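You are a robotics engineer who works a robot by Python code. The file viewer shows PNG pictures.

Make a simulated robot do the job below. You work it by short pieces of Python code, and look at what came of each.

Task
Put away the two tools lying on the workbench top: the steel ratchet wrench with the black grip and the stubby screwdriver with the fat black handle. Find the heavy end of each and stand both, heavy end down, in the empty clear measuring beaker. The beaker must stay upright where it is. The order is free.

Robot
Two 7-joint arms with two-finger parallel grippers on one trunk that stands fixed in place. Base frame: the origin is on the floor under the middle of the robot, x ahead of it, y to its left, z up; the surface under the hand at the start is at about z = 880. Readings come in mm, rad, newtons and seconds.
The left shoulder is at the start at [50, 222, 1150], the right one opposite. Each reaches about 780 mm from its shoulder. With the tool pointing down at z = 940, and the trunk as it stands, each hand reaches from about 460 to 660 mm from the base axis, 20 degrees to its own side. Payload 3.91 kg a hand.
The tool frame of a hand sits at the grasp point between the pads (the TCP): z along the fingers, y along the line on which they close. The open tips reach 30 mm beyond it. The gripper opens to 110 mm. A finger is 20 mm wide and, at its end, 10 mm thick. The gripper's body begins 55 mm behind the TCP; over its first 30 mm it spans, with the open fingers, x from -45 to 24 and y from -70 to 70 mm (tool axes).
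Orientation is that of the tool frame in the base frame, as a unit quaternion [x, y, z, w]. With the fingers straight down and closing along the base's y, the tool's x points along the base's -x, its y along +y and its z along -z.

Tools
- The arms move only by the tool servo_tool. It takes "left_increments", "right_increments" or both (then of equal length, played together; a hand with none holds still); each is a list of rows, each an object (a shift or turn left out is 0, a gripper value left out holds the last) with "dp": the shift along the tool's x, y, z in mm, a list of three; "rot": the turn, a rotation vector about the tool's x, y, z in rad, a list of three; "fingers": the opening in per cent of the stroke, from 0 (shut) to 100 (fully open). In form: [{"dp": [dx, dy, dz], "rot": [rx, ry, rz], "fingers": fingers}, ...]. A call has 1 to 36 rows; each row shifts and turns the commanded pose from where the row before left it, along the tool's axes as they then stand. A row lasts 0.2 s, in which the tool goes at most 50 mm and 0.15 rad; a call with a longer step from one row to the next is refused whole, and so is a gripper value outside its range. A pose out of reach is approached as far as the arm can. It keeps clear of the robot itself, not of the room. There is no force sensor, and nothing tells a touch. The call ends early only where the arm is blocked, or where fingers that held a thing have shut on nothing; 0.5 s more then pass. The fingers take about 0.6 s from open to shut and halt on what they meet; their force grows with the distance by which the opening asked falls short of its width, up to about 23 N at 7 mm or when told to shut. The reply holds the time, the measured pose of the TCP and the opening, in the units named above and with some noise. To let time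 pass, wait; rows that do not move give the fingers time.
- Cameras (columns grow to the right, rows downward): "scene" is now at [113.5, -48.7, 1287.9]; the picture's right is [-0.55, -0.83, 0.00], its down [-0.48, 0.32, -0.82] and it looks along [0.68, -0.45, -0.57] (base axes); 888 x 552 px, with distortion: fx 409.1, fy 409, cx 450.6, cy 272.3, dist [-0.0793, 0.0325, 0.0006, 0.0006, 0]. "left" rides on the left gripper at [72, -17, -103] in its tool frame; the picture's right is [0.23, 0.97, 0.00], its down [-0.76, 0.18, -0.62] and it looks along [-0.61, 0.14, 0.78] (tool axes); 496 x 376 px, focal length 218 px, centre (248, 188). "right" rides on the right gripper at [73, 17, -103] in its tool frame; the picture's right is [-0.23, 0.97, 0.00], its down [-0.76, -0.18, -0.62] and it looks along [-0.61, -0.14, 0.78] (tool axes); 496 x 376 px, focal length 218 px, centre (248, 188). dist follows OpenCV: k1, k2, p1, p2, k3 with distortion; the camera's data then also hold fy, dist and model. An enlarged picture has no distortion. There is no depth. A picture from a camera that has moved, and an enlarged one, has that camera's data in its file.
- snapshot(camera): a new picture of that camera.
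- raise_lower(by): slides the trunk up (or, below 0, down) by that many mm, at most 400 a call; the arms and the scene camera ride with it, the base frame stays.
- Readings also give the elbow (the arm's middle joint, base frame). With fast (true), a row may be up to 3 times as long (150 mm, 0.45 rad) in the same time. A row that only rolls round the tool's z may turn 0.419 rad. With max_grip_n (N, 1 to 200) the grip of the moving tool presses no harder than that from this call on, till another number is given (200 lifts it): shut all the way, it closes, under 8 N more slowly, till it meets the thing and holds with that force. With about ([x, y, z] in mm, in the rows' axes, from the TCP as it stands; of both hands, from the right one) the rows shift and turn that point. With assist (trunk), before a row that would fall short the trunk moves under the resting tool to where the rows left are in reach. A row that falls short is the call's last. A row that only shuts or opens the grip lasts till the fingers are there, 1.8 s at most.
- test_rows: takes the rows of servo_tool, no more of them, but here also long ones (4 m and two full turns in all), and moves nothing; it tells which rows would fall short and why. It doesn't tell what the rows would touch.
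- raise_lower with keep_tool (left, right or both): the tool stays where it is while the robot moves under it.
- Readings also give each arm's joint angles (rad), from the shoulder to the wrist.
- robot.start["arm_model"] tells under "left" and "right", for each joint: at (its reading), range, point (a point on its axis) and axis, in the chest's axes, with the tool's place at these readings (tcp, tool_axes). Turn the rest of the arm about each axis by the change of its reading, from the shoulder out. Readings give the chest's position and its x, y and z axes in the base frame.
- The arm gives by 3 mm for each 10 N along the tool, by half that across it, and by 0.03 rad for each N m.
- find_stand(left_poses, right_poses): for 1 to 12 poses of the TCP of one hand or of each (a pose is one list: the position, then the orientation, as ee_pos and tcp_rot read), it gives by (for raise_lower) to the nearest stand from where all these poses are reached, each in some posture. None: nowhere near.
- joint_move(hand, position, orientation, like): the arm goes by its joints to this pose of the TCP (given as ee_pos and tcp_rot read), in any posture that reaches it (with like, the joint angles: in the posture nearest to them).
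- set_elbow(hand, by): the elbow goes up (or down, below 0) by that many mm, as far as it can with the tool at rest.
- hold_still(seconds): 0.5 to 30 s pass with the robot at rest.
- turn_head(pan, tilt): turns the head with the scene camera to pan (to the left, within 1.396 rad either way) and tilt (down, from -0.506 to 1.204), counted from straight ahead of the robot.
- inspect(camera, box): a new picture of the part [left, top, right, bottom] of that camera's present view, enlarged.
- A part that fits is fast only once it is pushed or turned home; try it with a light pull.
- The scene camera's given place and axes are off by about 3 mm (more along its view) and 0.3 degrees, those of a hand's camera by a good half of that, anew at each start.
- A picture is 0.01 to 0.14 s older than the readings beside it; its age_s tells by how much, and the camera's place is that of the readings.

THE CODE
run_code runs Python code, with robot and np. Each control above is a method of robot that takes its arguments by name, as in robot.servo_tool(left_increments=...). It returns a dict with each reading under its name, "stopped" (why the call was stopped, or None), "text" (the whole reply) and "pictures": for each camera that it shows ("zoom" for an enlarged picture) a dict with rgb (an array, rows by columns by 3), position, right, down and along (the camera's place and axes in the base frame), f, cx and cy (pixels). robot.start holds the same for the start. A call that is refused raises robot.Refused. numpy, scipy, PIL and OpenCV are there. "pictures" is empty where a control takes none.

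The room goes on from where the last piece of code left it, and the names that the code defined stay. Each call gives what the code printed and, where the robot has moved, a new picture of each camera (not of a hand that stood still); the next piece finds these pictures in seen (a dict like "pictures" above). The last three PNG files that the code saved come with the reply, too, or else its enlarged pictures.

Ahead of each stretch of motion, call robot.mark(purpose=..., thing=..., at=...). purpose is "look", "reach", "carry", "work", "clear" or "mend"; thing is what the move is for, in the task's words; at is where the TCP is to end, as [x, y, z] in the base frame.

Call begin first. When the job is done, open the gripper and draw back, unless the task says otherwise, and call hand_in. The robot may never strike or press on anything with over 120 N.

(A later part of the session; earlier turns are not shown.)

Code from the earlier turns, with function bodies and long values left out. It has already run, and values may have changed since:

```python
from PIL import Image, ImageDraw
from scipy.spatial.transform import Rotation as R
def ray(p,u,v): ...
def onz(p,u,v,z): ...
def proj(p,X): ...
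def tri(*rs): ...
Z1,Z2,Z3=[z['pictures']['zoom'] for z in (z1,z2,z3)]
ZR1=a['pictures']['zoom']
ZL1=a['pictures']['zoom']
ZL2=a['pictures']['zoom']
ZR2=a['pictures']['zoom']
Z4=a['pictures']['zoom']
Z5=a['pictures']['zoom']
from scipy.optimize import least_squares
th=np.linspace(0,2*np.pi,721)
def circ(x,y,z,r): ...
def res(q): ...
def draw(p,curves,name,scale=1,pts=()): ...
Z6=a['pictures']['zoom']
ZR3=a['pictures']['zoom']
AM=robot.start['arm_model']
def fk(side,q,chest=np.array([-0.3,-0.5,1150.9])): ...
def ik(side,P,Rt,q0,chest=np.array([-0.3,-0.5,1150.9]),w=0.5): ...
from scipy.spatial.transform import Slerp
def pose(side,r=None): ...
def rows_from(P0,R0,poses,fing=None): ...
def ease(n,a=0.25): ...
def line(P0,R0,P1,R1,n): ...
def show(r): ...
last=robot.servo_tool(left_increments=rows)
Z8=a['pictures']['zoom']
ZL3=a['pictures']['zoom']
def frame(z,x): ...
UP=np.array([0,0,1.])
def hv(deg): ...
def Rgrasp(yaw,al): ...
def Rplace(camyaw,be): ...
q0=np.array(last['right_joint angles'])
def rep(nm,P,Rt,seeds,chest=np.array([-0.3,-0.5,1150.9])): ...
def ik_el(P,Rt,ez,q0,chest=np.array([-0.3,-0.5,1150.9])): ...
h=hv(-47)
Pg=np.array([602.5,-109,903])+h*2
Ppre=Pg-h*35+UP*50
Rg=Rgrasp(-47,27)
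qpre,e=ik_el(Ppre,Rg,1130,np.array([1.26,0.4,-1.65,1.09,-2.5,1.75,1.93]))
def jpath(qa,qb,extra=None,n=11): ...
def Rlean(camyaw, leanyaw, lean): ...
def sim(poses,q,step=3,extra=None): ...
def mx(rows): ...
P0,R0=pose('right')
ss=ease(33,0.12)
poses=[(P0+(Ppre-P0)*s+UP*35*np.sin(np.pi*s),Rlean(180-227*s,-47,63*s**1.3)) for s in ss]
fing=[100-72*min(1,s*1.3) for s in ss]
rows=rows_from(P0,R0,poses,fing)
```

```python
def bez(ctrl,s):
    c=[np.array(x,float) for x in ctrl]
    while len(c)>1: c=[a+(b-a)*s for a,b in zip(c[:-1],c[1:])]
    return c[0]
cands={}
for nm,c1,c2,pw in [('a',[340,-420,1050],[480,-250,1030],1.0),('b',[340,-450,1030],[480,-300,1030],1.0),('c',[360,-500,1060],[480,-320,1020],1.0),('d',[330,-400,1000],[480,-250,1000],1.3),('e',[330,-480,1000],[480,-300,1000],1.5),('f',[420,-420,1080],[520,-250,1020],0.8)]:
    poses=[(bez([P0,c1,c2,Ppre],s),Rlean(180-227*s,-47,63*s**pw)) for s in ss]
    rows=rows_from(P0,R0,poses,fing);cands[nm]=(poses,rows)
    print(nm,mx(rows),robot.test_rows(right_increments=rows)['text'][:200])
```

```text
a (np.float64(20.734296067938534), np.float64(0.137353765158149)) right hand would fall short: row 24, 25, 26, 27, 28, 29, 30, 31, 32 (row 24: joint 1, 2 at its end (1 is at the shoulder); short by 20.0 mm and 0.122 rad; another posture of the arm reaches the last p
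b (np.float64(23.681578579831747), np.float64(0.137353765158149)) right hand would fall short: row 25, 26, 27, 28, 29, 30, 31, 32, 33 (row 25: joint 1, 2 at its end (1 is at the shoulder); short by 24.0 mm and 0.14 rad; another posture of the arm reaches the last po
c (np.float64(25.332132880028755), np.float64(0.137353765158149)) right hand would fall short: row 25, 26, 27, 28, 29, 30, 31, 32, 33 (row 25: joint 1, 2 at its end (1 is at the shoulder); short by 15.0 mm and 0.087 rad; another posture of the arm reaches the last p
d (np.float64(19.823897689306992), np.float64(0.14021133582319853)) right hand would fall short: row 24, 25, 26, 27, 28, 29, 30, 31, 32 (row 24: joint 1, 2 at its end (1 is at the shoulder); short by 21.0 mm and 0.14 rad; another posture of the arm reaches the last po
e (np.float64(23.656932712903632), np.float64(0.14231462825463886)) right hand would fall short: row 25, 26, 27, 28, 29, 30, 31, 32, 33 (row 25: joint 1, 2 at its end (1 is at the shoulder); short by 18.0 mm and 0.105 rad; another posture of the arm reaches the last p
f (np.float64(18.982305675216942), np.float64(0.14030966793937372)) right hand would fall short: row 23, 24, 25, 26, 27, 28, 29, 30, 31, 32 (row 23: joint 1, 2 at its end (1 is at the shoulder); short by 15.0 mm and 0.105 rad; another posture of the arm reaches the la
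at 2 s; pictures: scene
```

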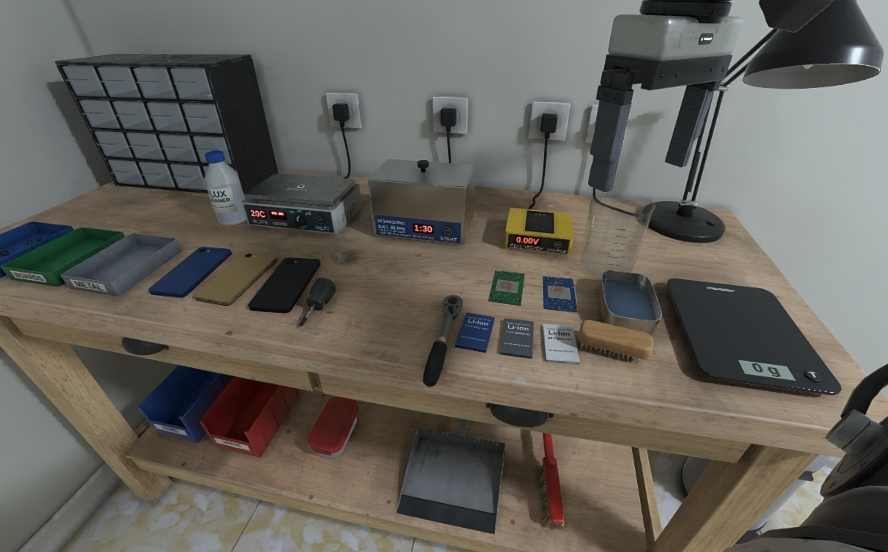

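```python
best=[]
for Pv in ([480,-200,1080],[520,-150,1060],[540,-130,1100],[500,-220,1120],[560,-100,1040],[450,-280,1100]):
  for lean in (30,50,63):
    for cy in (-47,0):
      for ez in (1130,1170,1210):
        Pv=np.array(Pv,float);Rv=Rlean(cy,-47,lean)
        q,e=ik_el(Pv,Rv,ez,np.array([1.5,0.7,-1.5,1.6,-2.2,1.75,1.6]))
        if e>0.5 or abs(q[5])>1.95: continue
        path=np.array([fk('right',q0+(q-q0)*s)[0] for s in np.linspace(0,1,21)])
        L=np.linalg.norm(np.diff(path,axis=0),axis=1).sum()+np.linalg.norm(Pv-Ppre)
        best.append((round(L),round(path[:,2].min()),round(path[:,1].min()),list(Pv),lean,cy,ez,np.round(q,2)))
for b in sorted(best,key=lambda b:b[0])[:25]: print(b[:3],np.array(b[3]),b[4:])
```

```text
(613, 1050, -444) [ 450. -280. 1100.] (30, -47, 1210, array([ 1.88,  0.93, -1.55,  1.98, -1.81,  1.88,  1.77]))
(613, 1050, -444) [ 450. -280. 1100.] (30, 0, 1210, array([ 1.88,  0.93, -1.55,  1.98, -1.81,  1.88,  0.95]))
(624, 1024, -442) [ 480. -200. 1080.] (30, -47, 1210, array([ 1.81,  0.66, -1.56,  1.83, -1.84,  1.88,  1.91]))
(624, 1024, -442) [ 480. -200. 1080.] (30, 0, 1210, array([ 1.81,  0.66, -1.56,  1.83, -1.84,  1.88,  1.09]))
(646, 998, -446) [ 520. -150. 1060.] (30, -47, 1210, array([ 1.79,  0.45, -1.62,  1.6 , -1.86,  1.8 ,  1.9 ]))
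(646, 998, -446) [ 520. -150. 1060.] (30, 0, 1210, array([ 1.79,  0.45, -1.62,  1.6 , -1.86,  1.8 ,  1.08]))
(661, 993, -452) [ 520. -150. 1060.] (30, -47, 1170, array([ 1.63,  0.44, -1.41,  1.6 , -2.02,  1.94,  1.85]))
(661, 993, -452) [ 520. -150. 1060.] (30, 0, 1170, array([ 1.63,  0.44, -1.41,  1.6 , -2.02,  1.94,  1.03]))
(680, 975, -450) [ 520. -150. 1060.] (50, -47, 1210, array([ 1.79,  0.38, -1.74,  1.72, -2.14,  1.91,  2.03]))
(680, 975, -450) [ 520. -150. 1060.] (50, 0, 1210, array([ 1.79,  0.38, -1.74,  1.72, -2.14,  1.91,  1.21]))
(687, 965, -452) [ 560. -100. 1040.] (30, -47, 1210, array([ 1.78,  0.23, -1.71,  1.31, -1.85,  1.69,  1.86]))
(687, 965, -452) [ 560. -100. 1040.] (30, 0, 1210, array([ 1.78,  0.23, -1.71,  1.31, -1.85,  1.69,  1.04]))
(705, 960, -459) [ 560. -100. 1040.] (30, -47, 1170, array([ 1.63,  0.24, -1.48,  1.31, -2.05,  1.84,  1.8 ]))
(705, 960, -459) [ 560. -100. 1040.] (30, 0, 1170, array([ 1.63,  0.24, -1.48,  1.31, -2.05,  1.84,  0.98]))
(711, 1007, -453) [ 540. -130. 1100.] (30, -47, 1210, array([ 1.77,  0.34, -1.48,  1.43, -1.92,  1.9 ,  1.79]))
(711, 1007, -453) [ 540. -130. 1100.] (30, 0, 1210, array([ 1.77,  0.34, -1.48,  1.43, -1.92,  1.9 ,  0.97]))
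(721, 942, -454) [ 560. -100. 1040.] (50, -47, 1210, array([ 1.79,  0.16, -1.83,  1.42, -2.1 ,  1.78,  2.01]))
(721, 942, -454) [ 560. -100. 1040.] (50, 0, 1210, array([ 1.79,  0.16, -1.83,  1.42, -2.1 ,  1.78,  1.19]))
(739, 937, -463) [ 560. -100. 1040.] (50, -47, 1170, array([ 1.64,  0.19, -1.63,  1.42, -2.3 ,  1.91,  1.92]))
(739, 937, -463) [ 560. -100. 1040.] (50, 0, 1170, array([ 1.64,  0.19, -1.63,  1.42, -2.3 ,  1.91,  1.1 ]))
(749, 922, -456) [ 560. -100. 1040.] (63, -47, 1210, array([ 1.8 ,  0.1 , -1.95,  1.44, -2.23,  1.85,  2.1 ]))
(749, 922, -456) [ 560. -100. 1040.] (63, 0, 1210, array([ 1.8 ,  0.1 , -1.95,  1.44, -2.23,  1.85,  1.28]))
at 2 s; pictures: none, as the robot has not moved
```

```python
Pv=np.array([490,-190,1085.]);Rv=Rlean(-47,-47,32)
qv,e=ik_el(Pv,Rv,1210,np.array([1.8,0.66,-1.56,1.83,-1.84,1.88,1.91]));print(qv,e)
robot.mark(purpose='reach',thing='stubby screwdriver',at=[float(x) for x in Pg])
last=robot.joint_move(hand='right',position=list(Pv),orientation=[float(x) for x in Rv.as_quat()],like=[float(x) for x in qv]);show(last)
P0,R0=pose('right')
poses=line(P0,R0,Ppre,Rg,8);rows=rows_from(P0,R0,poses,[85,70,55,42,34,34,34,34]);print(mx(rows))
t=robot.test_rows(right_increments=rows);print(t['text'])
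sim(poses,np.array(last['right_joint angles']))
if t['text'].startswith('every row') and not last['stopped']:
    last=robot.servo_tool(right_increments=rows);show(last)
```

```text
[ 1.802  0.604 -1.546  1.788 -1.879  1.898  1.9  ] 1.6842141749962352e-12
stopped None
clock 8.0
left_ee_pos [400.5, 263.4, 1131.8]
right_ee_pos [490.5, -189.6, 1085.8]
right_tcp_rot [0.881, -0.385, 0.252, 0.111]
right_opening 110.3
right_joint angles [1.81, 0.606, -1.555, 1.787, -1.871, 1.894, 1.902]
right_elbow [301.1, -377.1, 1209.8]
chest position [-0.3, -0.4, 1150.7]
(np.float64(29.661126564502172), np.float64(0.08397009927682494))
every row is in reach
0 e0.0 [ 1.8   0.57 -1.58  1.77 -1.91  1.89  1.92] tcp [ 496. -184. 1078.] wr [ 424. -106. 1236.] el [ 304. -367. 1210.] 
3 e0.0 [ 1.71  0.33 -1.75  1.62 -2.17  1.84  2.04] tcp [ 535. -137. 1019.] wr [ 440.  -34. 1147.] el [ 335. -301. 1186.] 
6 e0.0 [ 1.58  0.04 -1.93  1.28 -2.39  1.78  2.1 ] tcp [575. -91. 961.] wr [ 461.   31. 1052.] el [ 348. -217. 1146.] 
7 e0.0 [ 1.56  0.   -1.95  1.22 -2.41  1.77  2.1 ] tcp [580. -85. 953.] wr [ 465.   39. 1039.] el [ 347. -205. 1139.] 
stopped None
clock 10.0
left_ee_pos [400.5, 263.5, 1131.9]
right_ee_pos [577.4, -84.2, 952.0]
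right_tcp_rot [0.782, -0.337, 0.481, 0.209]
right_opening 37.9
right_joint angles [1.614, -0.016, -2.039, 1.241, -2.318, 1.738, 2.155]
right_elbow [346.2, -198.2, 1153.4]
chest position [-0.1, -0.4, 1148.7]
at 10 s; pictures: scene, right
```

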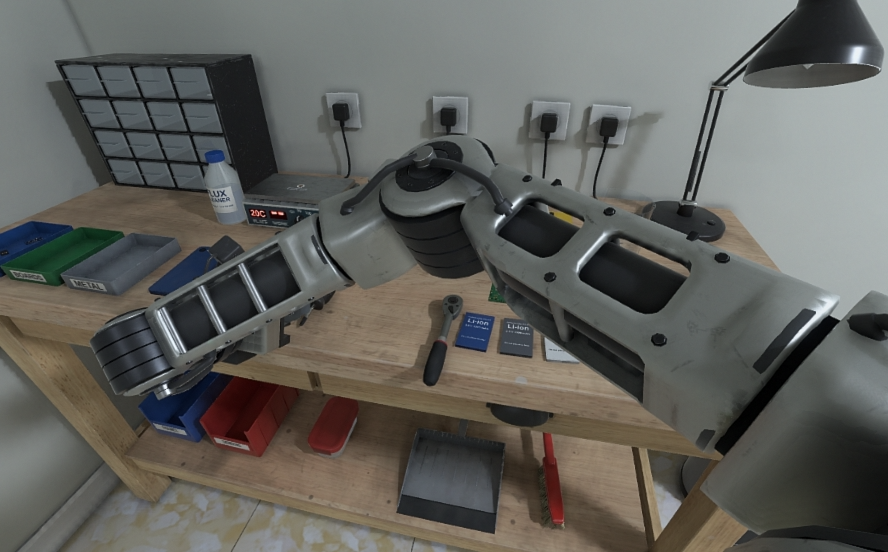

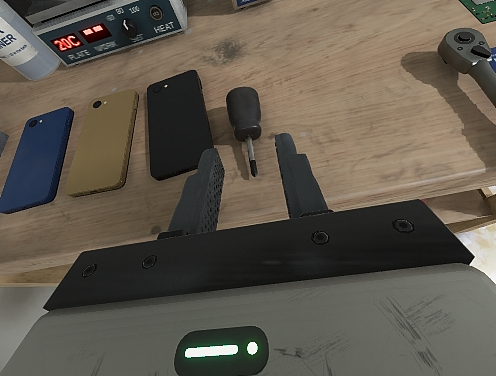

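```python
S2=dict(seen)
a=robot.inspect(camera='right',box=[185,80,315,185]); ZR4=a['pictures']['zoom']
Image.fromarray(ZR4['rgb']).resize((992,752),Image.LANCZOS).save('a.png')
a=robot.inspect(camera='right',box=[410,10,496,90]); ZR5=a['pictures']['zoom']
Image.fromarray(ZR5['rgb']).resize((992,752),Image.LANCZOS).save('b.png')
a=robot.inspect(camera='scene',box=[680,0,888,130]); Z9=a['pictures']['zoom']
Image.fromarray(Z9['rgb']).save('c.png')
print(ZR4['position'],ZR4['f'])
```

```text
[ 523.8  -51.9 1064.6] 782.5
at 10 s; pictures: a.png, b.png, c.png
```

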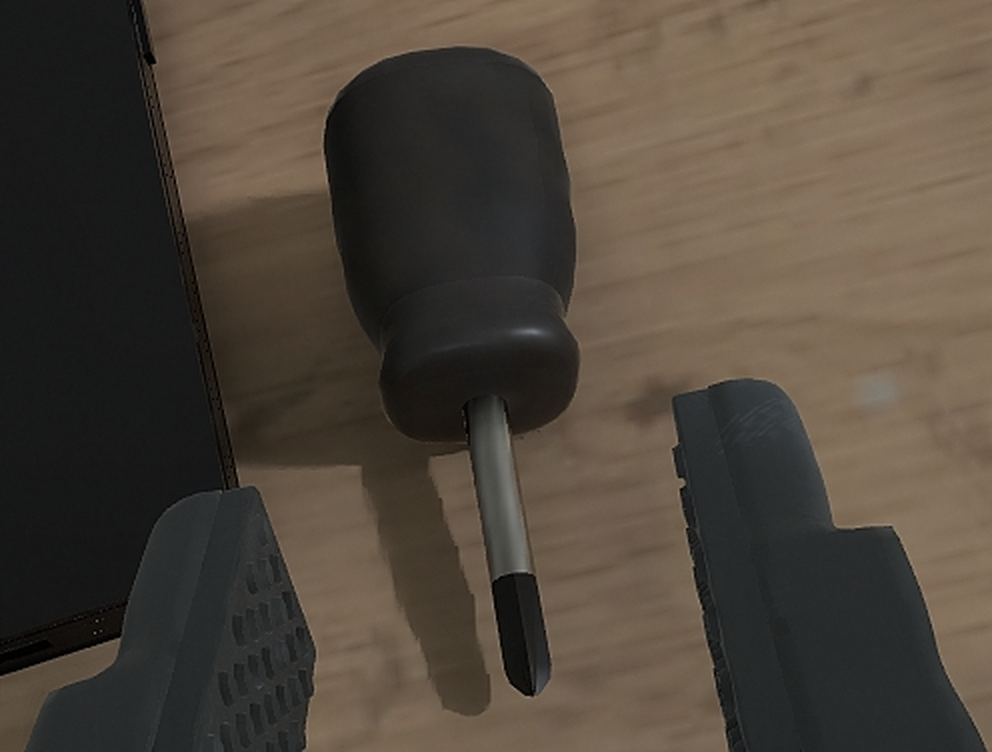

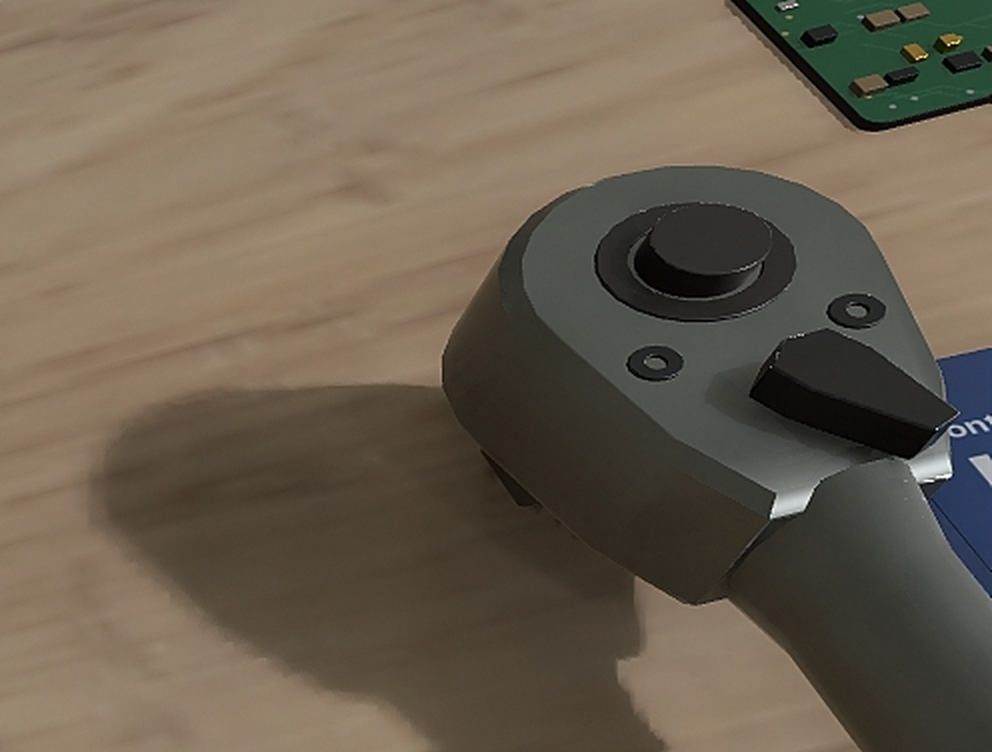

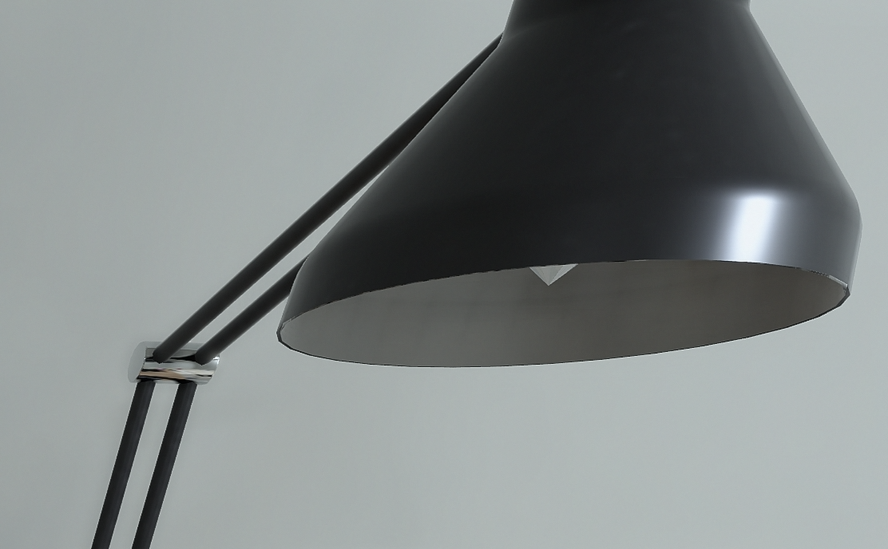

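```python
def H(u,v): return (u/2-0.25,v/2-0.25)
obs={
'button':[('s',Z1,455,89),('r',ZR1,179.5,297.5),('l',ZL1,146,296),('r',ZR5,*H(711,238))],
'sa':[('s',Z1,425,111),('r',ZR1,203,289),('l',ZL1,183,297),('r',ZR5,*H(655,361))],
'sb':[('s',Z1,476,118),('r',ZR1,181,274),('l',ZL1,144,264),('r',ZR5,*H(857,309))],
'b1':[('s',Z1,467,295),('r',ZR1,238,169),('l',ZL1,241,149)],
'b2':[('s',Z1,519,147),('r',ZR1,149,261),('l',ZL1,130,235)],
'b3':[('s',Z1,647,168),('r',ZR1,94,222),('l',ZL1,27,140)],
'b4':[('s',Z1,609,320),('r',ZR1,180,124),('l',ZL1,132,42)],
'end':[('s',Z1,349,470),('r',ZR1,375,68),('l',ZL1,394,80)],
'ring':[('s',Z1,402,292),('l',ZL1,283,178)],
'tip':[('s',Z8,289,480),('l',ZL2,321,141),('l',ZL3,98,91),('r',ZR4,*H(532,695))],
'black':[('s',Z8,330,417),('l',ZL2,287,158),('l',ZL3,65,118),('r',ZR4,*H(515,582))],
'collar':[('s',Z8,393,320),('l',ZL2,236,189),('l',ZL3,18,155),('r',ZR4,*H(486,408))],
'Tknot':[('s',Z8,523,370),('l',ZL2,194,134),('r',ZR4,*H(665,400))],
'Tspot':[('s',Z8,650,412),('l',ZL2,152,75),('r',ZR4,*H(877,389))],
}
def corr(p,c):
    q=dict(p);M=np.stack([p['right'],p['down'],p['along']],1)
    q['position']=p['position']+M@c[:3];M2=M@R.from_rotvec(c[3:]).as_matrix()
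    q['right'],q['down'],q['along']=M2.T;return q
def bundle(obs):
    names=list(obs);X0=np.array([tri(*[ray(p,u,v) for _,p,u,v in obs[n]])[0] for n in names])
    def f(x):
        C=dict(zip('srl',x[:18].reshape(3,6)));zt=x[18];X=x[19:].reshape(-1,3);out=[]
        for n,Xi in zip(names,X):
            for c,p,u,v in obs[n]:
                o,d=ray(corr(p,C[c]),u,v);out+=list(np.cross(Xi-o,d)/(1.5 if n in('end','ring') else 0.6))
            if n[0]=='T': out.append((Xi[2]-zt)/0.2)
        for c in 'srl':
            k=1 if c=='s' else 0.6
            out+=list(C[c][:3]/(3*k))+list(C[c][3:]/(0.005*k))
        out.append((zt-880)/4)
        return out
    s=least_squares(f,np.r_[np.zeros(18),879,X0.ravel()],x_scale='jac')
    return dict(zip('srl',s.x[:18].reshape(3,6))),s.x[18],dict(zip(names,s.x[19:].reshape(-1,3))),s
C,zt,X,s=bundle(obs);print(C,zt,np.sqrt(np.mean(s.fun**2)))
for n in X: print(n,X[n])
c4=corr(ZR4,C['r'])
print('tip/collar by this view',onz(c4,*H(532,695),X['tip'][2]),onz(c4,*H(486,408),X['collar'][2]),onz(c4,*H(441,100),897))
P0,R0=pose('right')
w=last['right_opening']/2
print(proj(c4,P0+R0.apply([[10,w,30],[10,-w,30],[-10,w,30],[-10,-w,30]]))*2)
print(proj(ZR4,P0+R0.apply([[10,w,30],[10,-w,30],[-10,w,30],[-10,-w,30]]))*2)
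```

```text
{'s': array([-1.935, -1.1  , -0.62 ,  0.003, -0.   ,  0.003]), 'r': array([ 0.171, -1.25 ,  1.011,  0.002, -0.001,  0.002]), 'l': array([ 0.153,  2.104, -0.188, -0.001,  0.001,  0.003])} 881.4487434535437 0.38090913295788875
button [ 516.071 -316.941  904.19 ]
sa [ 514.397 -303.109  901.984]
sb [ 501.973 -315.176  901.802]
b1 [ 451.596 -276.958  883.395]
b2 [ 498.633 -330.339  884.967]
b3 [ 466.203 -359.322  884.491]
b4 [ 419.356 -307.193  883.664]
end [ 410.005 -210.309  888.559]
ring [ 455.413 -256.261  893.154]
tip [ 603.491 -107.402  888.759]
black [ 614.23  -119.111  890.983]
collar [ 631.939 -137.625  894.075]
Tknot [ 617.972 -157.183  881.473]
Tspot [ 592.797 -173.011  881.428]
tip/collar by this view [ 603.135 -107.391  888.759] [ 632.105 -137.512  894.075] [ 670.298 -177.551  897.   ]
[[658.227 393.779]
 [261.093 479.714]
 [690.822 577.842]
 [322.7   651.038]]
[[658.021 380.552]
 [263.267 465.572]
 [689.995 564.422]
 [323.995 636.871]]
at 10 s; pictures: none, as the robot has not moved
```

```python
ZT=880.7
h=hv(-46.3);Rg=Rgrasp(-46.3,27)
Pg=np.array([603.3,-107.4,905.2])+h*3.0
P0,R0=pose('right')
sl=Slerp([0,1],R.concatenate([R0,Rg]))
poses=[(bez([P0,Pg-h*14+UP*14,Pg],s),sl(min(1,s))) for s in ease(7,0.35)]
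rows=rows_from(P0,R0,poses,[30,27,24,22,22,22,22])
last=robot.servo_tool(right_increments=rows);show(last);print(Pg)
P0,R0=pose('right');print((R0*Rg.inv()).as_rotvec(),P0+R0.apply([-10,0,30]))
a=robot.inspect(camera='right',box=[170,50,340,220]); ZR6=a['pictures']['zoom']
draw(corr(ZR6,C['r']),[],'a.png',2,pts=[X['tip'],X['collar'],X['black']])
```

```text
stopped None
clock 11.9
left_ee_pos [400.5, 263.3, 1131.9]
right_ee_pos [606.7, -110.2, 906.8]
right_tcp_rot [0.785, -0.335, 0.479, 0.205]
right_opening 23.7
right_joint angles [1.515, -0.012, -2.091, 1.079, -2.379, 1.585, 2.126]
right_elbow [346.8, -202.8, 1120.1]
chest position [-0.2, -0.6, 1148.7]
[ 605.373 -109.569  905.2  ]
[0.002 0.003 0.001] [ 621.976 -126.189  884.195]
at 12 s; pictures: scene, right, a.png
```

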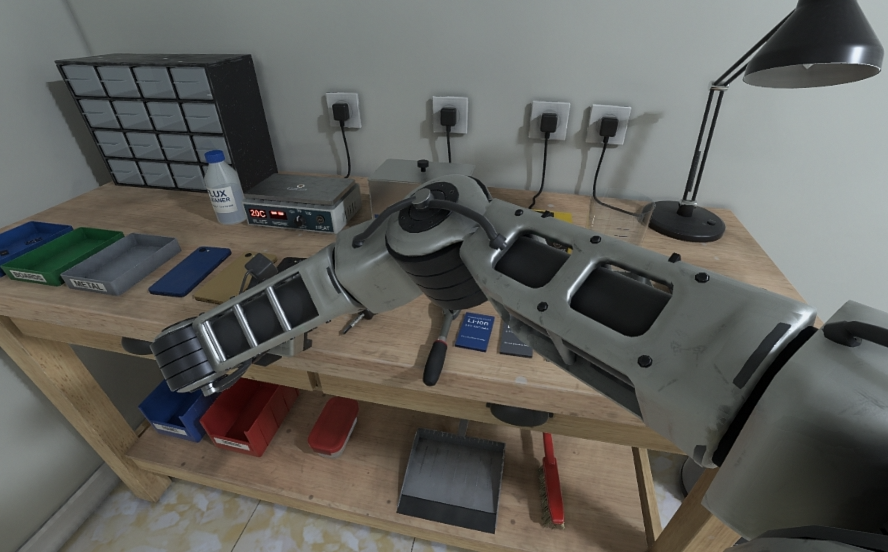

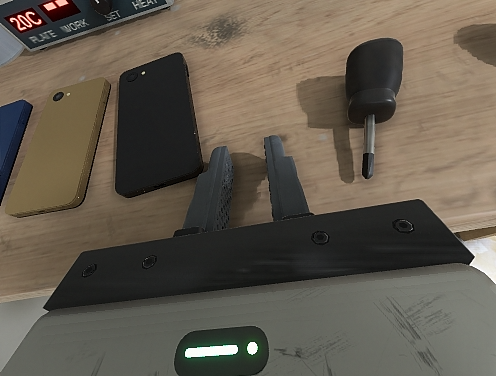

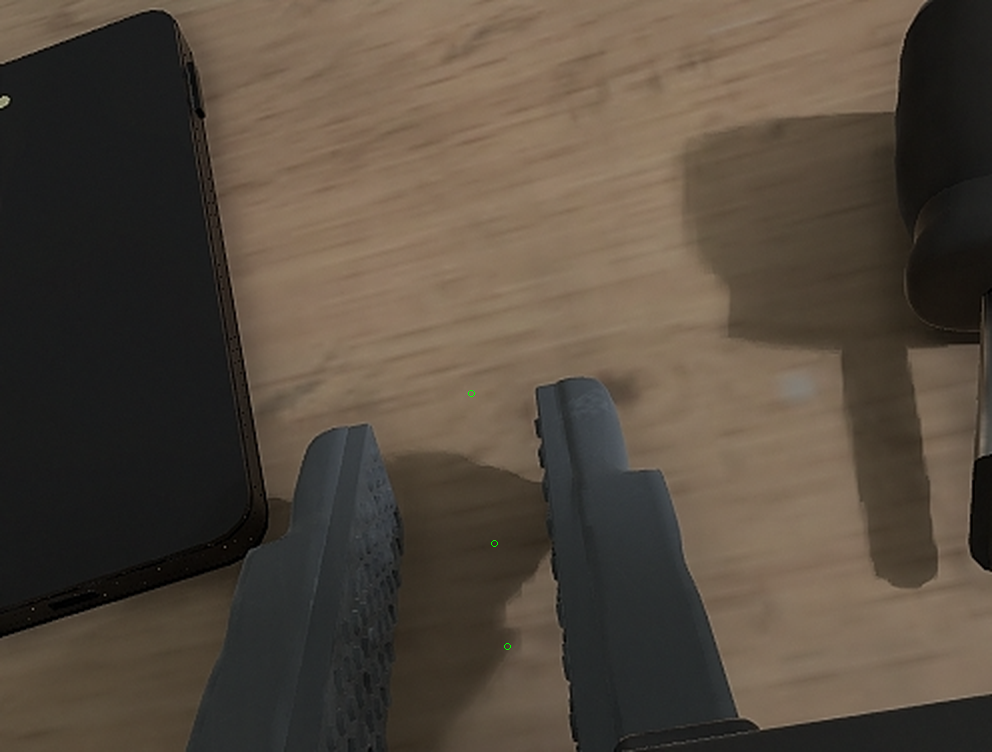

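```python
S3=dict(seen)
a=robot.inspect(camera='right',box=[290,30,450,190]); ZR7=a['pictures']['zoom']
Image.fromarray(ZR7['rgb']).resize((992,752),Image.LANCZOS).save('a.png')
a=robot.inspect(camera='scene',box=[320,290,390,350]); Z10=a['pictures']['zoom']
Image.fromarray(Z10['rgb']).save('b.png')
a=robot.snapshot(camera='right');Image.fromarray(a['pictures']['right']['rgb']).save('c.png')
```

```text
at 12 s; pictures: a.png, b.png, c.png
```

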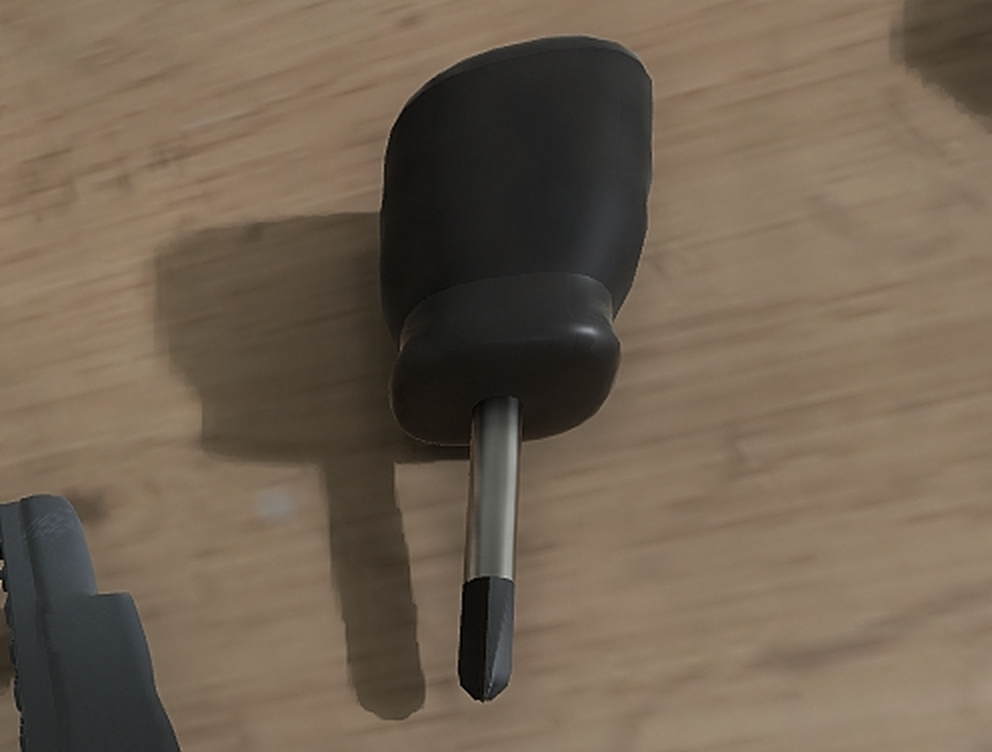

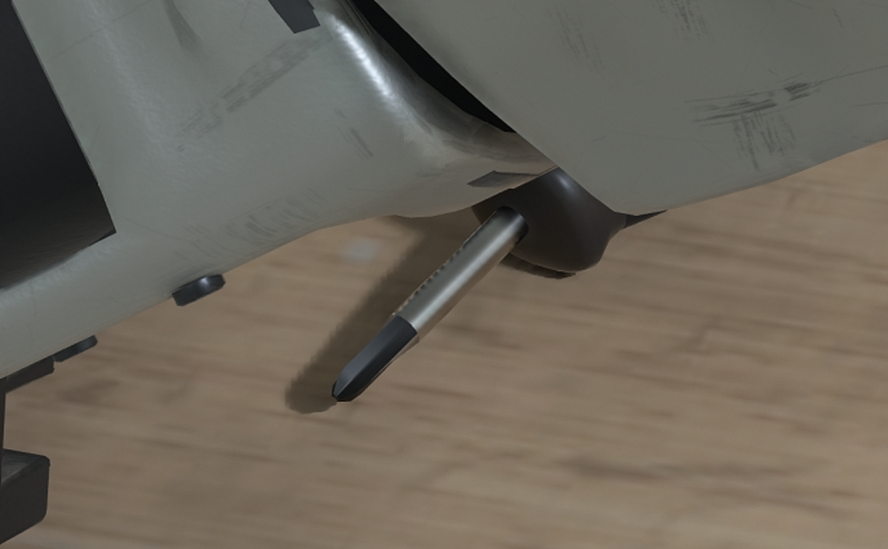

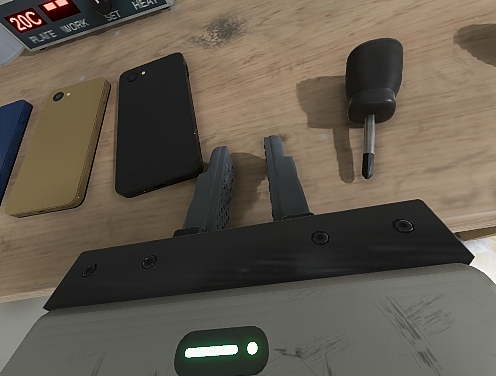

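```python
obs['tip2']=[('s',Z10,338,398),('r',ZR7,*H(484,699))]
obs['black2']=[('s',Z10,404,329),('r',ZR7,*H(488,583))]
obs['collar2']=[('s',Z10,510,223),('r',ZR7,*H(496,410))]
obs['Tspot']+=[('r',ZR7,*H(274,503)),('s',Z10,360,251)]
obs['Tknot']+=[('r',ZR6,*H(615,386))]
C,zt,X,s=bundle(obs);print(C,zt,np.sqrt(np.mean(s.fun**2)))
for n in ('tip','collar','tip2','black2','collar2'): print(n,X[n])
c7=corr(ZR7,C['r'])
a_,b_=onz(c7,*H(484,699),X['tip2'][2]),onz(c7,*H(496,410),X['collar2'][2]);print(a_,b_,onz(c7,*H(525,90),901))
d=b_-a_;print(np.degrees(np.arctan2(d[1],d[0])),np.linalg.norm(d))
```

```text
{'s': array([-2.129, -0.966, -0.934,  0.003,  0.   ,  0.003]), 'r': array([ 0.533, -1.674,  0.763,  0.   , -0.003,  0.001]), 'l': array([ 0.064,  2.144, -0.167, -0.001,  0.001,  0.003])} 880.5329554479717 0.40201888096451316
tip [ 603.562 -107.505  888.72 ]
collar [ 632.027 -137.732  894.044]
tip2 [ 554.321 -154.628  887.067]
black2 [ 561.518 -168.954  889.05 ]
collar2 [ 572.911 -192.528  891.955]
[ 554.235 -154.197  887.067] [ 572.88  -192.438  891.955] [ 594.441 -239.799  901.   ]
-64.00738295846449 42.82357886948201
at 12 s; pictures: none, as the robot has not moved
```

```python
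h=hv(-64.3);Rg=Rgrasp(-64.3,27)
Pg=np.array([554.3,-154.4,904.8])+h*3.5
P0,R0=pose('right')
sl=Slerp([0,1],R.concatenate([R0,Rg]))
poses=[(bez([P0,P0-hv(-46)*15+UP*32,Pg-h*22+UP*36,Pg-h*14+UP*20,Pg],s),sl(min(1,s*1.25))) for s in ease(11,0.25)]
rows=rows_from(P0,R0,poses);print(mx(rows))
t=robot.test_rows(right_increments=rows);print(t['text'])
if t['text'].startswith('every row'):
    robot.mark(purpose='mend',thing='stubby screwdriver, which has shifted',at=[float(x) for x in Pg])
    last=robot.servo_tool(right_increments=rows);show(last);print(Pg)
    P0,R0=pose('right');print((R0*Rg.inv()).as_rotvec(),P0+R0.apply([-10,0,30]))
    a=robot.inspect(camera='right',box=[170,50,340,220]); ZR8=a['pictures']['zoom']
    draw(corr(ZR8,C['r']),[],'a.png',2,pts=[X['tip2'],X['collar2'],X['black2']])
```

```text
(np.float64(13.570542940534992), np.float64(0.044388936471085785))
every row is in reach
stopped None
clock 14.5
left_ee_pos [400.5, 263.4, 1131.9]
right_ee_pos [555.5, -156.0, 902.9]
right_tcp_rot [0.722, -0.455, 0.442, 0.277]
right_opening 23.7
right_joint angles [1.496, 0.068, -2.046, 1.175, -2.281, 1.843, 2.313]
right_elbow [345.9, -225.0, 1119.4]
chest position [-0.2, -0.6, 1148.7]
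[ 555.818 -157.554  904.8  ]
[ 0.003 -0.001 -0.001] [ 565.125 -175.937  880.319]
at 14 s; pictures: scene, right, a.png
```

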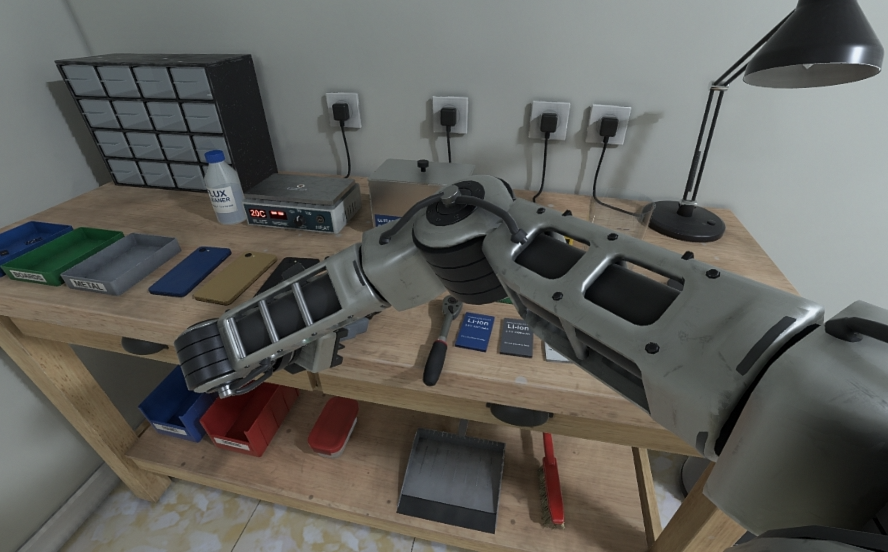

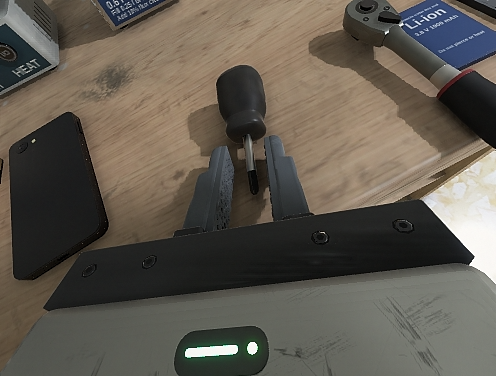

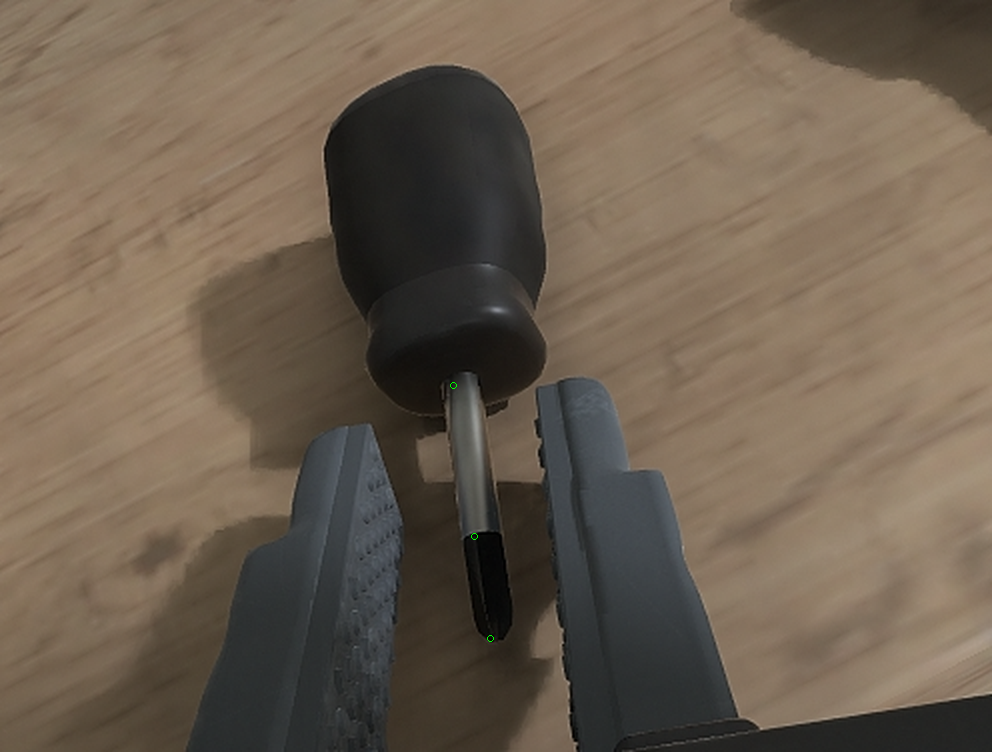

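```python
a=robot.inspect(camera='right',box=[320,0,496,150]); ZR9=a['pictures']['zoom']
P0,R0=pose('right')
robot.mark(purpose='reach',thing='stubby screwdriver',at=[float(x) for x in Pg])
rows=rows_from(P0,R0,[(P0+UP*1.0+h*1.0,R0)],[14])+[{'fingers':0}]
last=robot.servo_tool(right_increments=rows);show(last)
a=robot.inspect(camera='right',box=[170,50,340,220]); ZR10=a['pictures']['zoom'];G0=pose('right')
if last['right_opening']>1.5:
    P0,R0=pose('right')
    robot.mark(purpose='carry',thing='stubby screwdriver',at=[471,-612,985])
    poses=[(bez([P0,P0+UP*50,P0+UP*90+np.array([-5,-25,0])],s),R0) for s in ease(7,0.35)]
    last=robot.servo_tool(right_increments=rows_from(P0,R0,poses));show(last)
a=robot.inspect(camera='right',box=[170,50,340,220]); ZR11=a['pictures']['zoom'];G1=pose('right')
Image.fromarray(np.hstack([ZR10['rgb'],ZR11['rgb']])).save('a.png')
Image.fromarray(ZR9['rgb']).resize((992,752),Image.LANCZOS).save('b.png')
```

```text
stopped None
clock 15.1
left_ee_pos [400.5, 263.3, 1131.9]
right_ee_pos [556.9, -157.8, 903.4]
right_tcp_rot [0.722, -0.455, 0.442, 0.277]
right_opening 5.4
right_joint angles [1.497, 0.07, -2.046, 1.175, -2.279, 1.843, 2.309]
right_elbow [348.1, -226.3, 1119.2]
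chest position [-0.1, -0.6, 1148.7]
stopped None
clock 17.0
left_ee_pos [400.5, 263.3, 1131.9]
right_ee_pos [550.9, -183.4, 993.2]
right_tcp_rot [0.722, -0.455, 0.442, 0.276]
right_opening 5.4
right_joint angles [1.738, 0.192, -2.058, 1.403, -2.145, 1.897, 2.279]
right_elbow [340.4, -258.1, 1190.6]
chest position [-0.5, 0.2, 1150.2]
at 17 s; pictures: scene, right, a.png, b.png
```

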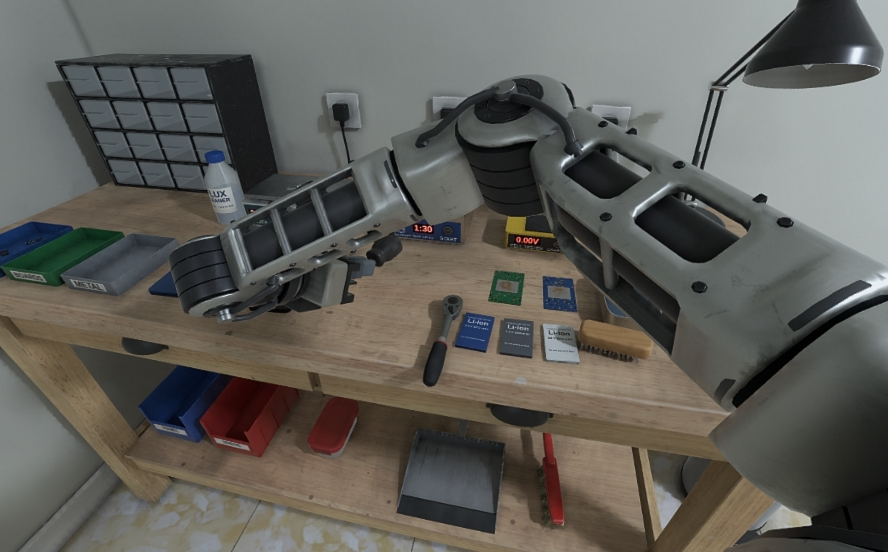

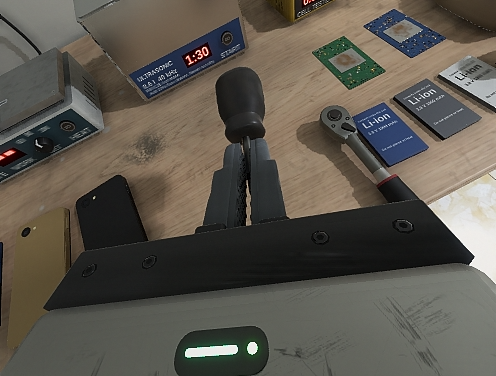

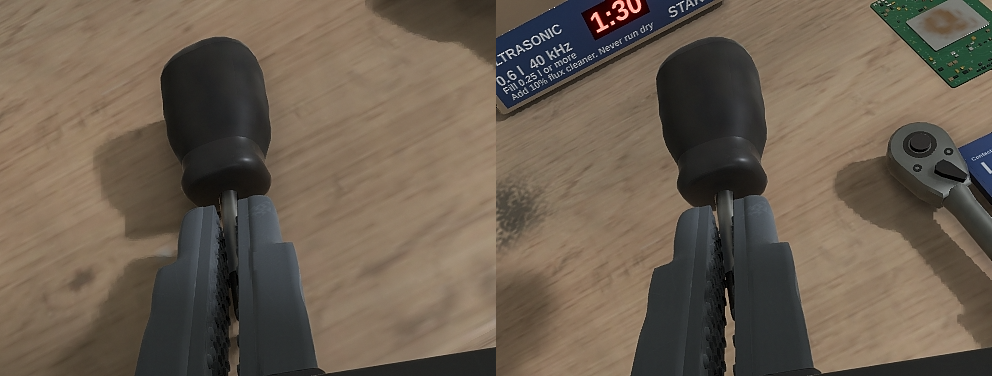

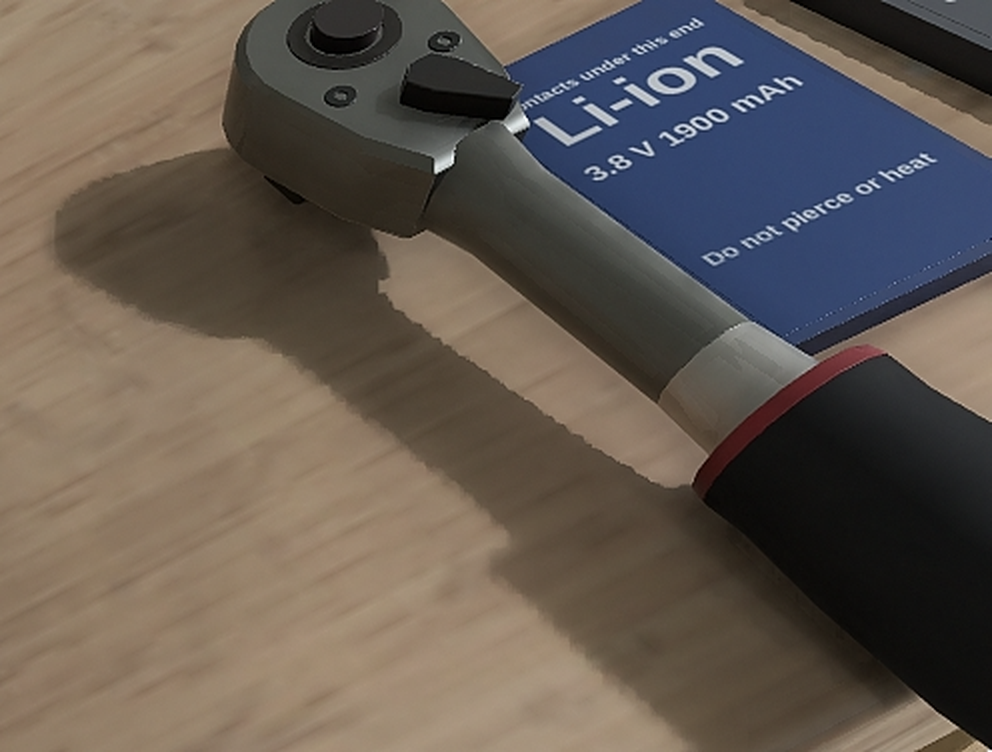

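```python
cs3=corr(Z3,C['s']);cr3=corr(ZR3,C['r']);cs6=corr(Z6,C['s']);cs9=corr(Z9,C['s'])
piv,e=tri(ray(cs3,676,159),ray(cr3,122,156));print('pivot',piv,e)
print('button',tri(ray(cs3,762,226),ray(cr3,82,96)))
print('base front',onz(cs3,715,303,ZT),'base L/R',onz(cs3,505,195,893),onz(cs3,817,248,893))
for zz in (915,940):
    a_,b_=onz(cr3,102,150,zz),onz(cr3,143,162,zz);print(a_,b_,np.degrees(np.arctan2(*(b_-a_)[[1,0]])))
    a_,b_=onz(cs3,645,156,zz),onz(cs3,708,162,zz);print(a_,b_,np.degrees(np.arctan2(*(a_-b_)[[1,0]])))
def angsep(p,a,b): return np.arccos(ray(p,*a)[1]@ray(p,*b)[1])
print('rod sep base',angsep(cs3,(663,147),(696,150)),'elbow',angsep(cs9,(146,383),(188,385)))
a=robot.inspect(camera='scene',box=[330,215,430,285]); Z11=a['pictures']['zoom']
a=robot.inspect(camera='scene',box=[690,10,800,110]); Z12=a['pictures']['zoom']
```

```text
pivot [ 491.34  -911.798  921.397] [0.9, 0.9]
button (array([ 437.336, -924.419,  896.407]), [0.2, 0.2])
base front [ 415.744 -846.631  880.7  ] base L/R [ 548.607 -843.34   893.   ] [ 408.187 -931.043  893.   ]
[ 485.77  -932.937  915.   ] [ 507.744 -908.     915.   ] 48.61450755492049
[ 509.79  -915.551  915.   ] [ 483.958 -938.781  915.   ] 41.96493158413756
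[ 469.531 -895.237  940.   ] [ 489.994 -872.015  940.   ] 48.61450755492046
[ 483.383 -857.515  940.   ] [ 459.277 -879.193  940.   ] 41.96493158413772
rod sep base 0.0168253291716909 elbow 0.017434843619470935
at 17 s; pictures: 051_zoom.png, 052_zoom.png
```

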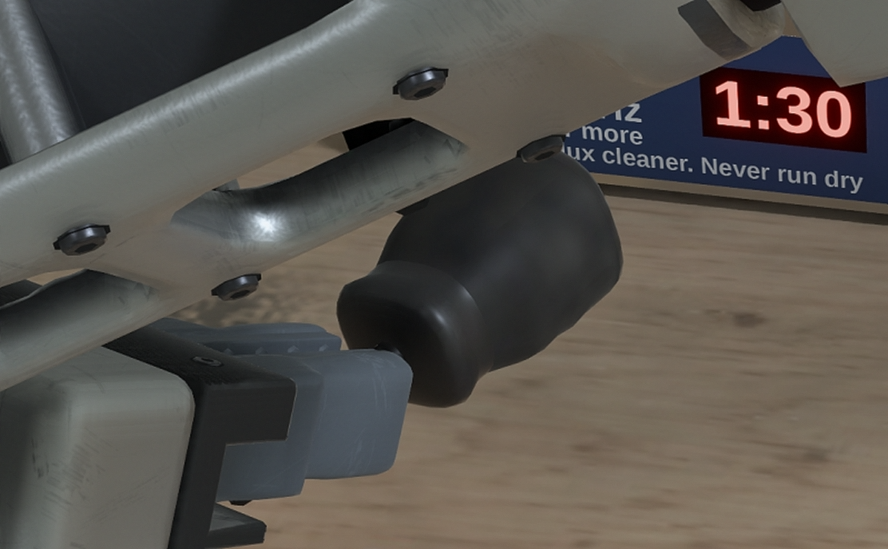

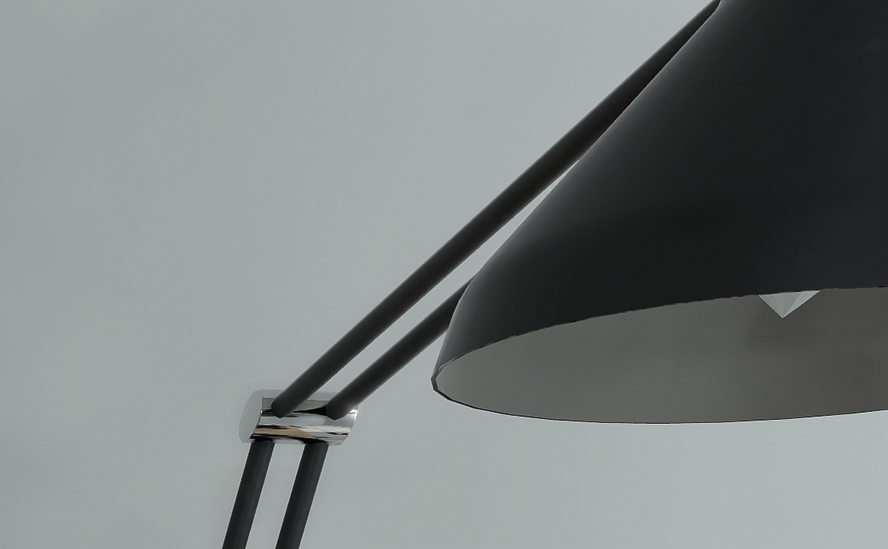

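```python
# beaker refit with the corrected cameras
Z4o,Z5o=Z4,Z5
Z4,Z5=corr(Z4o,C['s']),corr(Z5o,C['s'])
sideL=[(Z4,186,190),(Z4,130,540),(Z5,146,290),(Z5,185,20)]
sideR=[(Z4,738,280),(Z4,680,440),(Z5,583,395),(Z5,725,20)]
ZT=880.3
s=least_squares(res,[464,-620,130,42,48]);print(s.x)
bx,by,bh,br0,br1=s.x
cs=[circ(bx,by,ZT,br0),circ(bx,by,ZT+bh,br1)]
draw(corr(ZR2,C['r']),cs,'b.png',2)
# screwdriver in the hand
tipT=G0[1].inv().apply(X['tip2']+UP*0.7-G0[0]);colT=G0[1].inv().apply(X['collar2']+UP*1-G0[0])
axT=colT-tipT;axT[1]=0;axT/=np.linalg.norm(axT);colT[1]=0;print(tipT,colT,axT,np.degrees(np.arctan2(axT[0],axT[2])))
def ringT(c,ax,r):
    u=np.array([0,1,0.]);v=np.cross(ax,u);return c+r*(np.outer(np.cos(th),u)+np.outer(np.sin(th),v))
def sdmodel(P,Rt,L=53): return [P+Rt.apply(ringT(colT+axT*l,axT,r)) for l,r in ((0,3),(4,14),(28,19),(L,17))]
draw(corr(Z11,C['s']),sdmodel(*G1),'a.png');draw(corr(ZR11,C['r']),sdmodel(*G1),'c.png',2)
buttT=colT+axT*55;print(buttT)
P0,R0=pose('right');qn=np.array(last['right_joint angles'])
Rp=R.from_rotvec([-0.04,0,0])*Rplace(175,24)
Bb=np.array([bx,by,0])+hv(0)*19
Pab=Bb+UP*1035-Rp.apply(buttT);print(Pab,np.degrees((Rp*R0.inv()).magnitude()))
sl=Slerp([0,1],R.concatenate([R0,Rp]))
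poses=[(bez([P0,P0+np.array([-10,-120,90]),Pab+np.array([10,170,25]),Pab],s),sl(min(1,s))) for s in ease(24,0.2)]
rows=rows_from(P0,R0,poses);print(mx(rows))
sim(poses,qn,2,buttT)
print(robot.test_rows(right_increments=rows)['text'])
```

```text
[ 470.425 -624.644  126.559   46.655   51.865]
[-15.724   0.988   3.59 ] [ 8.143  0.    38.792] [0.561 0.    0.828] 34.13739175905341
[39.007  0.    84.315]
[ 490.761 -621.046 1127.822] 136.348732097339
(np.float64(24.23976734848619), np.float64(0.11732799674411923))
0 e0.0 [ 1.74  0.21 -2.05  1.41 -2.14  1.9   2.29] tcp [ 551. -188.  996.] wr [ 479.  -35. 1085.] el [ 342. -266. 1192.] [ 589. -272.  992.]
2 e0.0 [ 1.77  0.28 -2.01  1.43 -2.11  1.91  2.36] tcp [ 549. -207. 1010.] wr [ 485.  -56. 1107.] el [ 337. -286. 1199.] [ 580. -294. 1001.]
4 e0.0 [ 1.81  0.4  -1.94  1.48 -2.07  1.92  2.47] tcp [ 544. -242. 1034.] wr [ 492.  -96. 1144.] el [ 324. -321. 1210.] [ 565. -330. 1015.]
6 e0.0 [ 1.85  0.54 -1.88  1.5  -2.03  1.91  2.57] tcp [ 538. -280. 1057.] wr [ 497. -144. 1182.] el [ 306. -358. 1218.] [ 547. -368. 1027.]
8 e0.0 [ 1.89  0.67 -1.82  1.51 -1.99  1.9   2.65] tcp [ 532. -321. 1078.] wr [ 497. -197. 1218.] el [ 284. -392. 1221.] [ 531. -404. 1037.]
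10 e0.0 [ 1.92  0.8  -1.76  1.5  -1.94  1.87  2.72] tcp [ 524. -363. 1096.] wr [ 493. -255. 1249.] el [ 259. -422. 1222.] [ 516. -438. 1043.]
12 e0.0 [ 1.94  0.92 -1.7   1.46 -1.9   1.83  2.78] tcp [ 517. -406. 1111.] wr [ 485. -315. 1275.] el [ 234. -446. 1219.] [ 503. -472. 1047.]
14 e0.0 [ 1.96  1.02 -1.66  1.4  -1.86  1.79  2.82] tcp [ 510. -451. 1122.] wr [ 474. -379. 1294.] el [ 210. -465. 1213.] [ 493. -504. 1048.]
16 e0.0 [ 1.96  1.1  -1.61  1.3  -1.82  1.73  2.86] tcp [ 503. -497. 1130.] wr [ 459. -443. 1307.] el [ 190. -479. 1208.] [ 487. -537. 1047.]
18 e0.0 [ 1.96  1.16 -1.57  1.16 -1.76  1.66  2.88] tcp [ 497. -544. 1133.] wr [ 442. -508. 1311.] el [ 176. -487. 1202.] [ 485. -570. 1044.]
20 e0.0 [ 1.95  1.19 -1.54  0.99 -1.71  1.59  2.88] tcp [ 493. -589. 1131.] wr [ 426. -567. 1308.] el [ 170. -491. 1198.] [ 486. -602. 1040.]
22 e0.0 [ 1.94  1.19 -1.52  0.87 -1.67  1.54  2.86] tcp [ 491. -616. 1129.] wr [ 416. -601. 1302.] el [ 170. -491. 1197.] [ 489. -621. 1036.]
23 e0.0 [ 1.93  1.19 -1.51  0.84 -1.66  1.53  2.86] tcp [ 491. -621. 1128.] wr [ 414. -607. 1301.] el [ 171. -490. 1197.] [ 489. -625. 1035.]
every row is in reach
at 17 s; pictures: scene, b.png, a.png, c.png
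```

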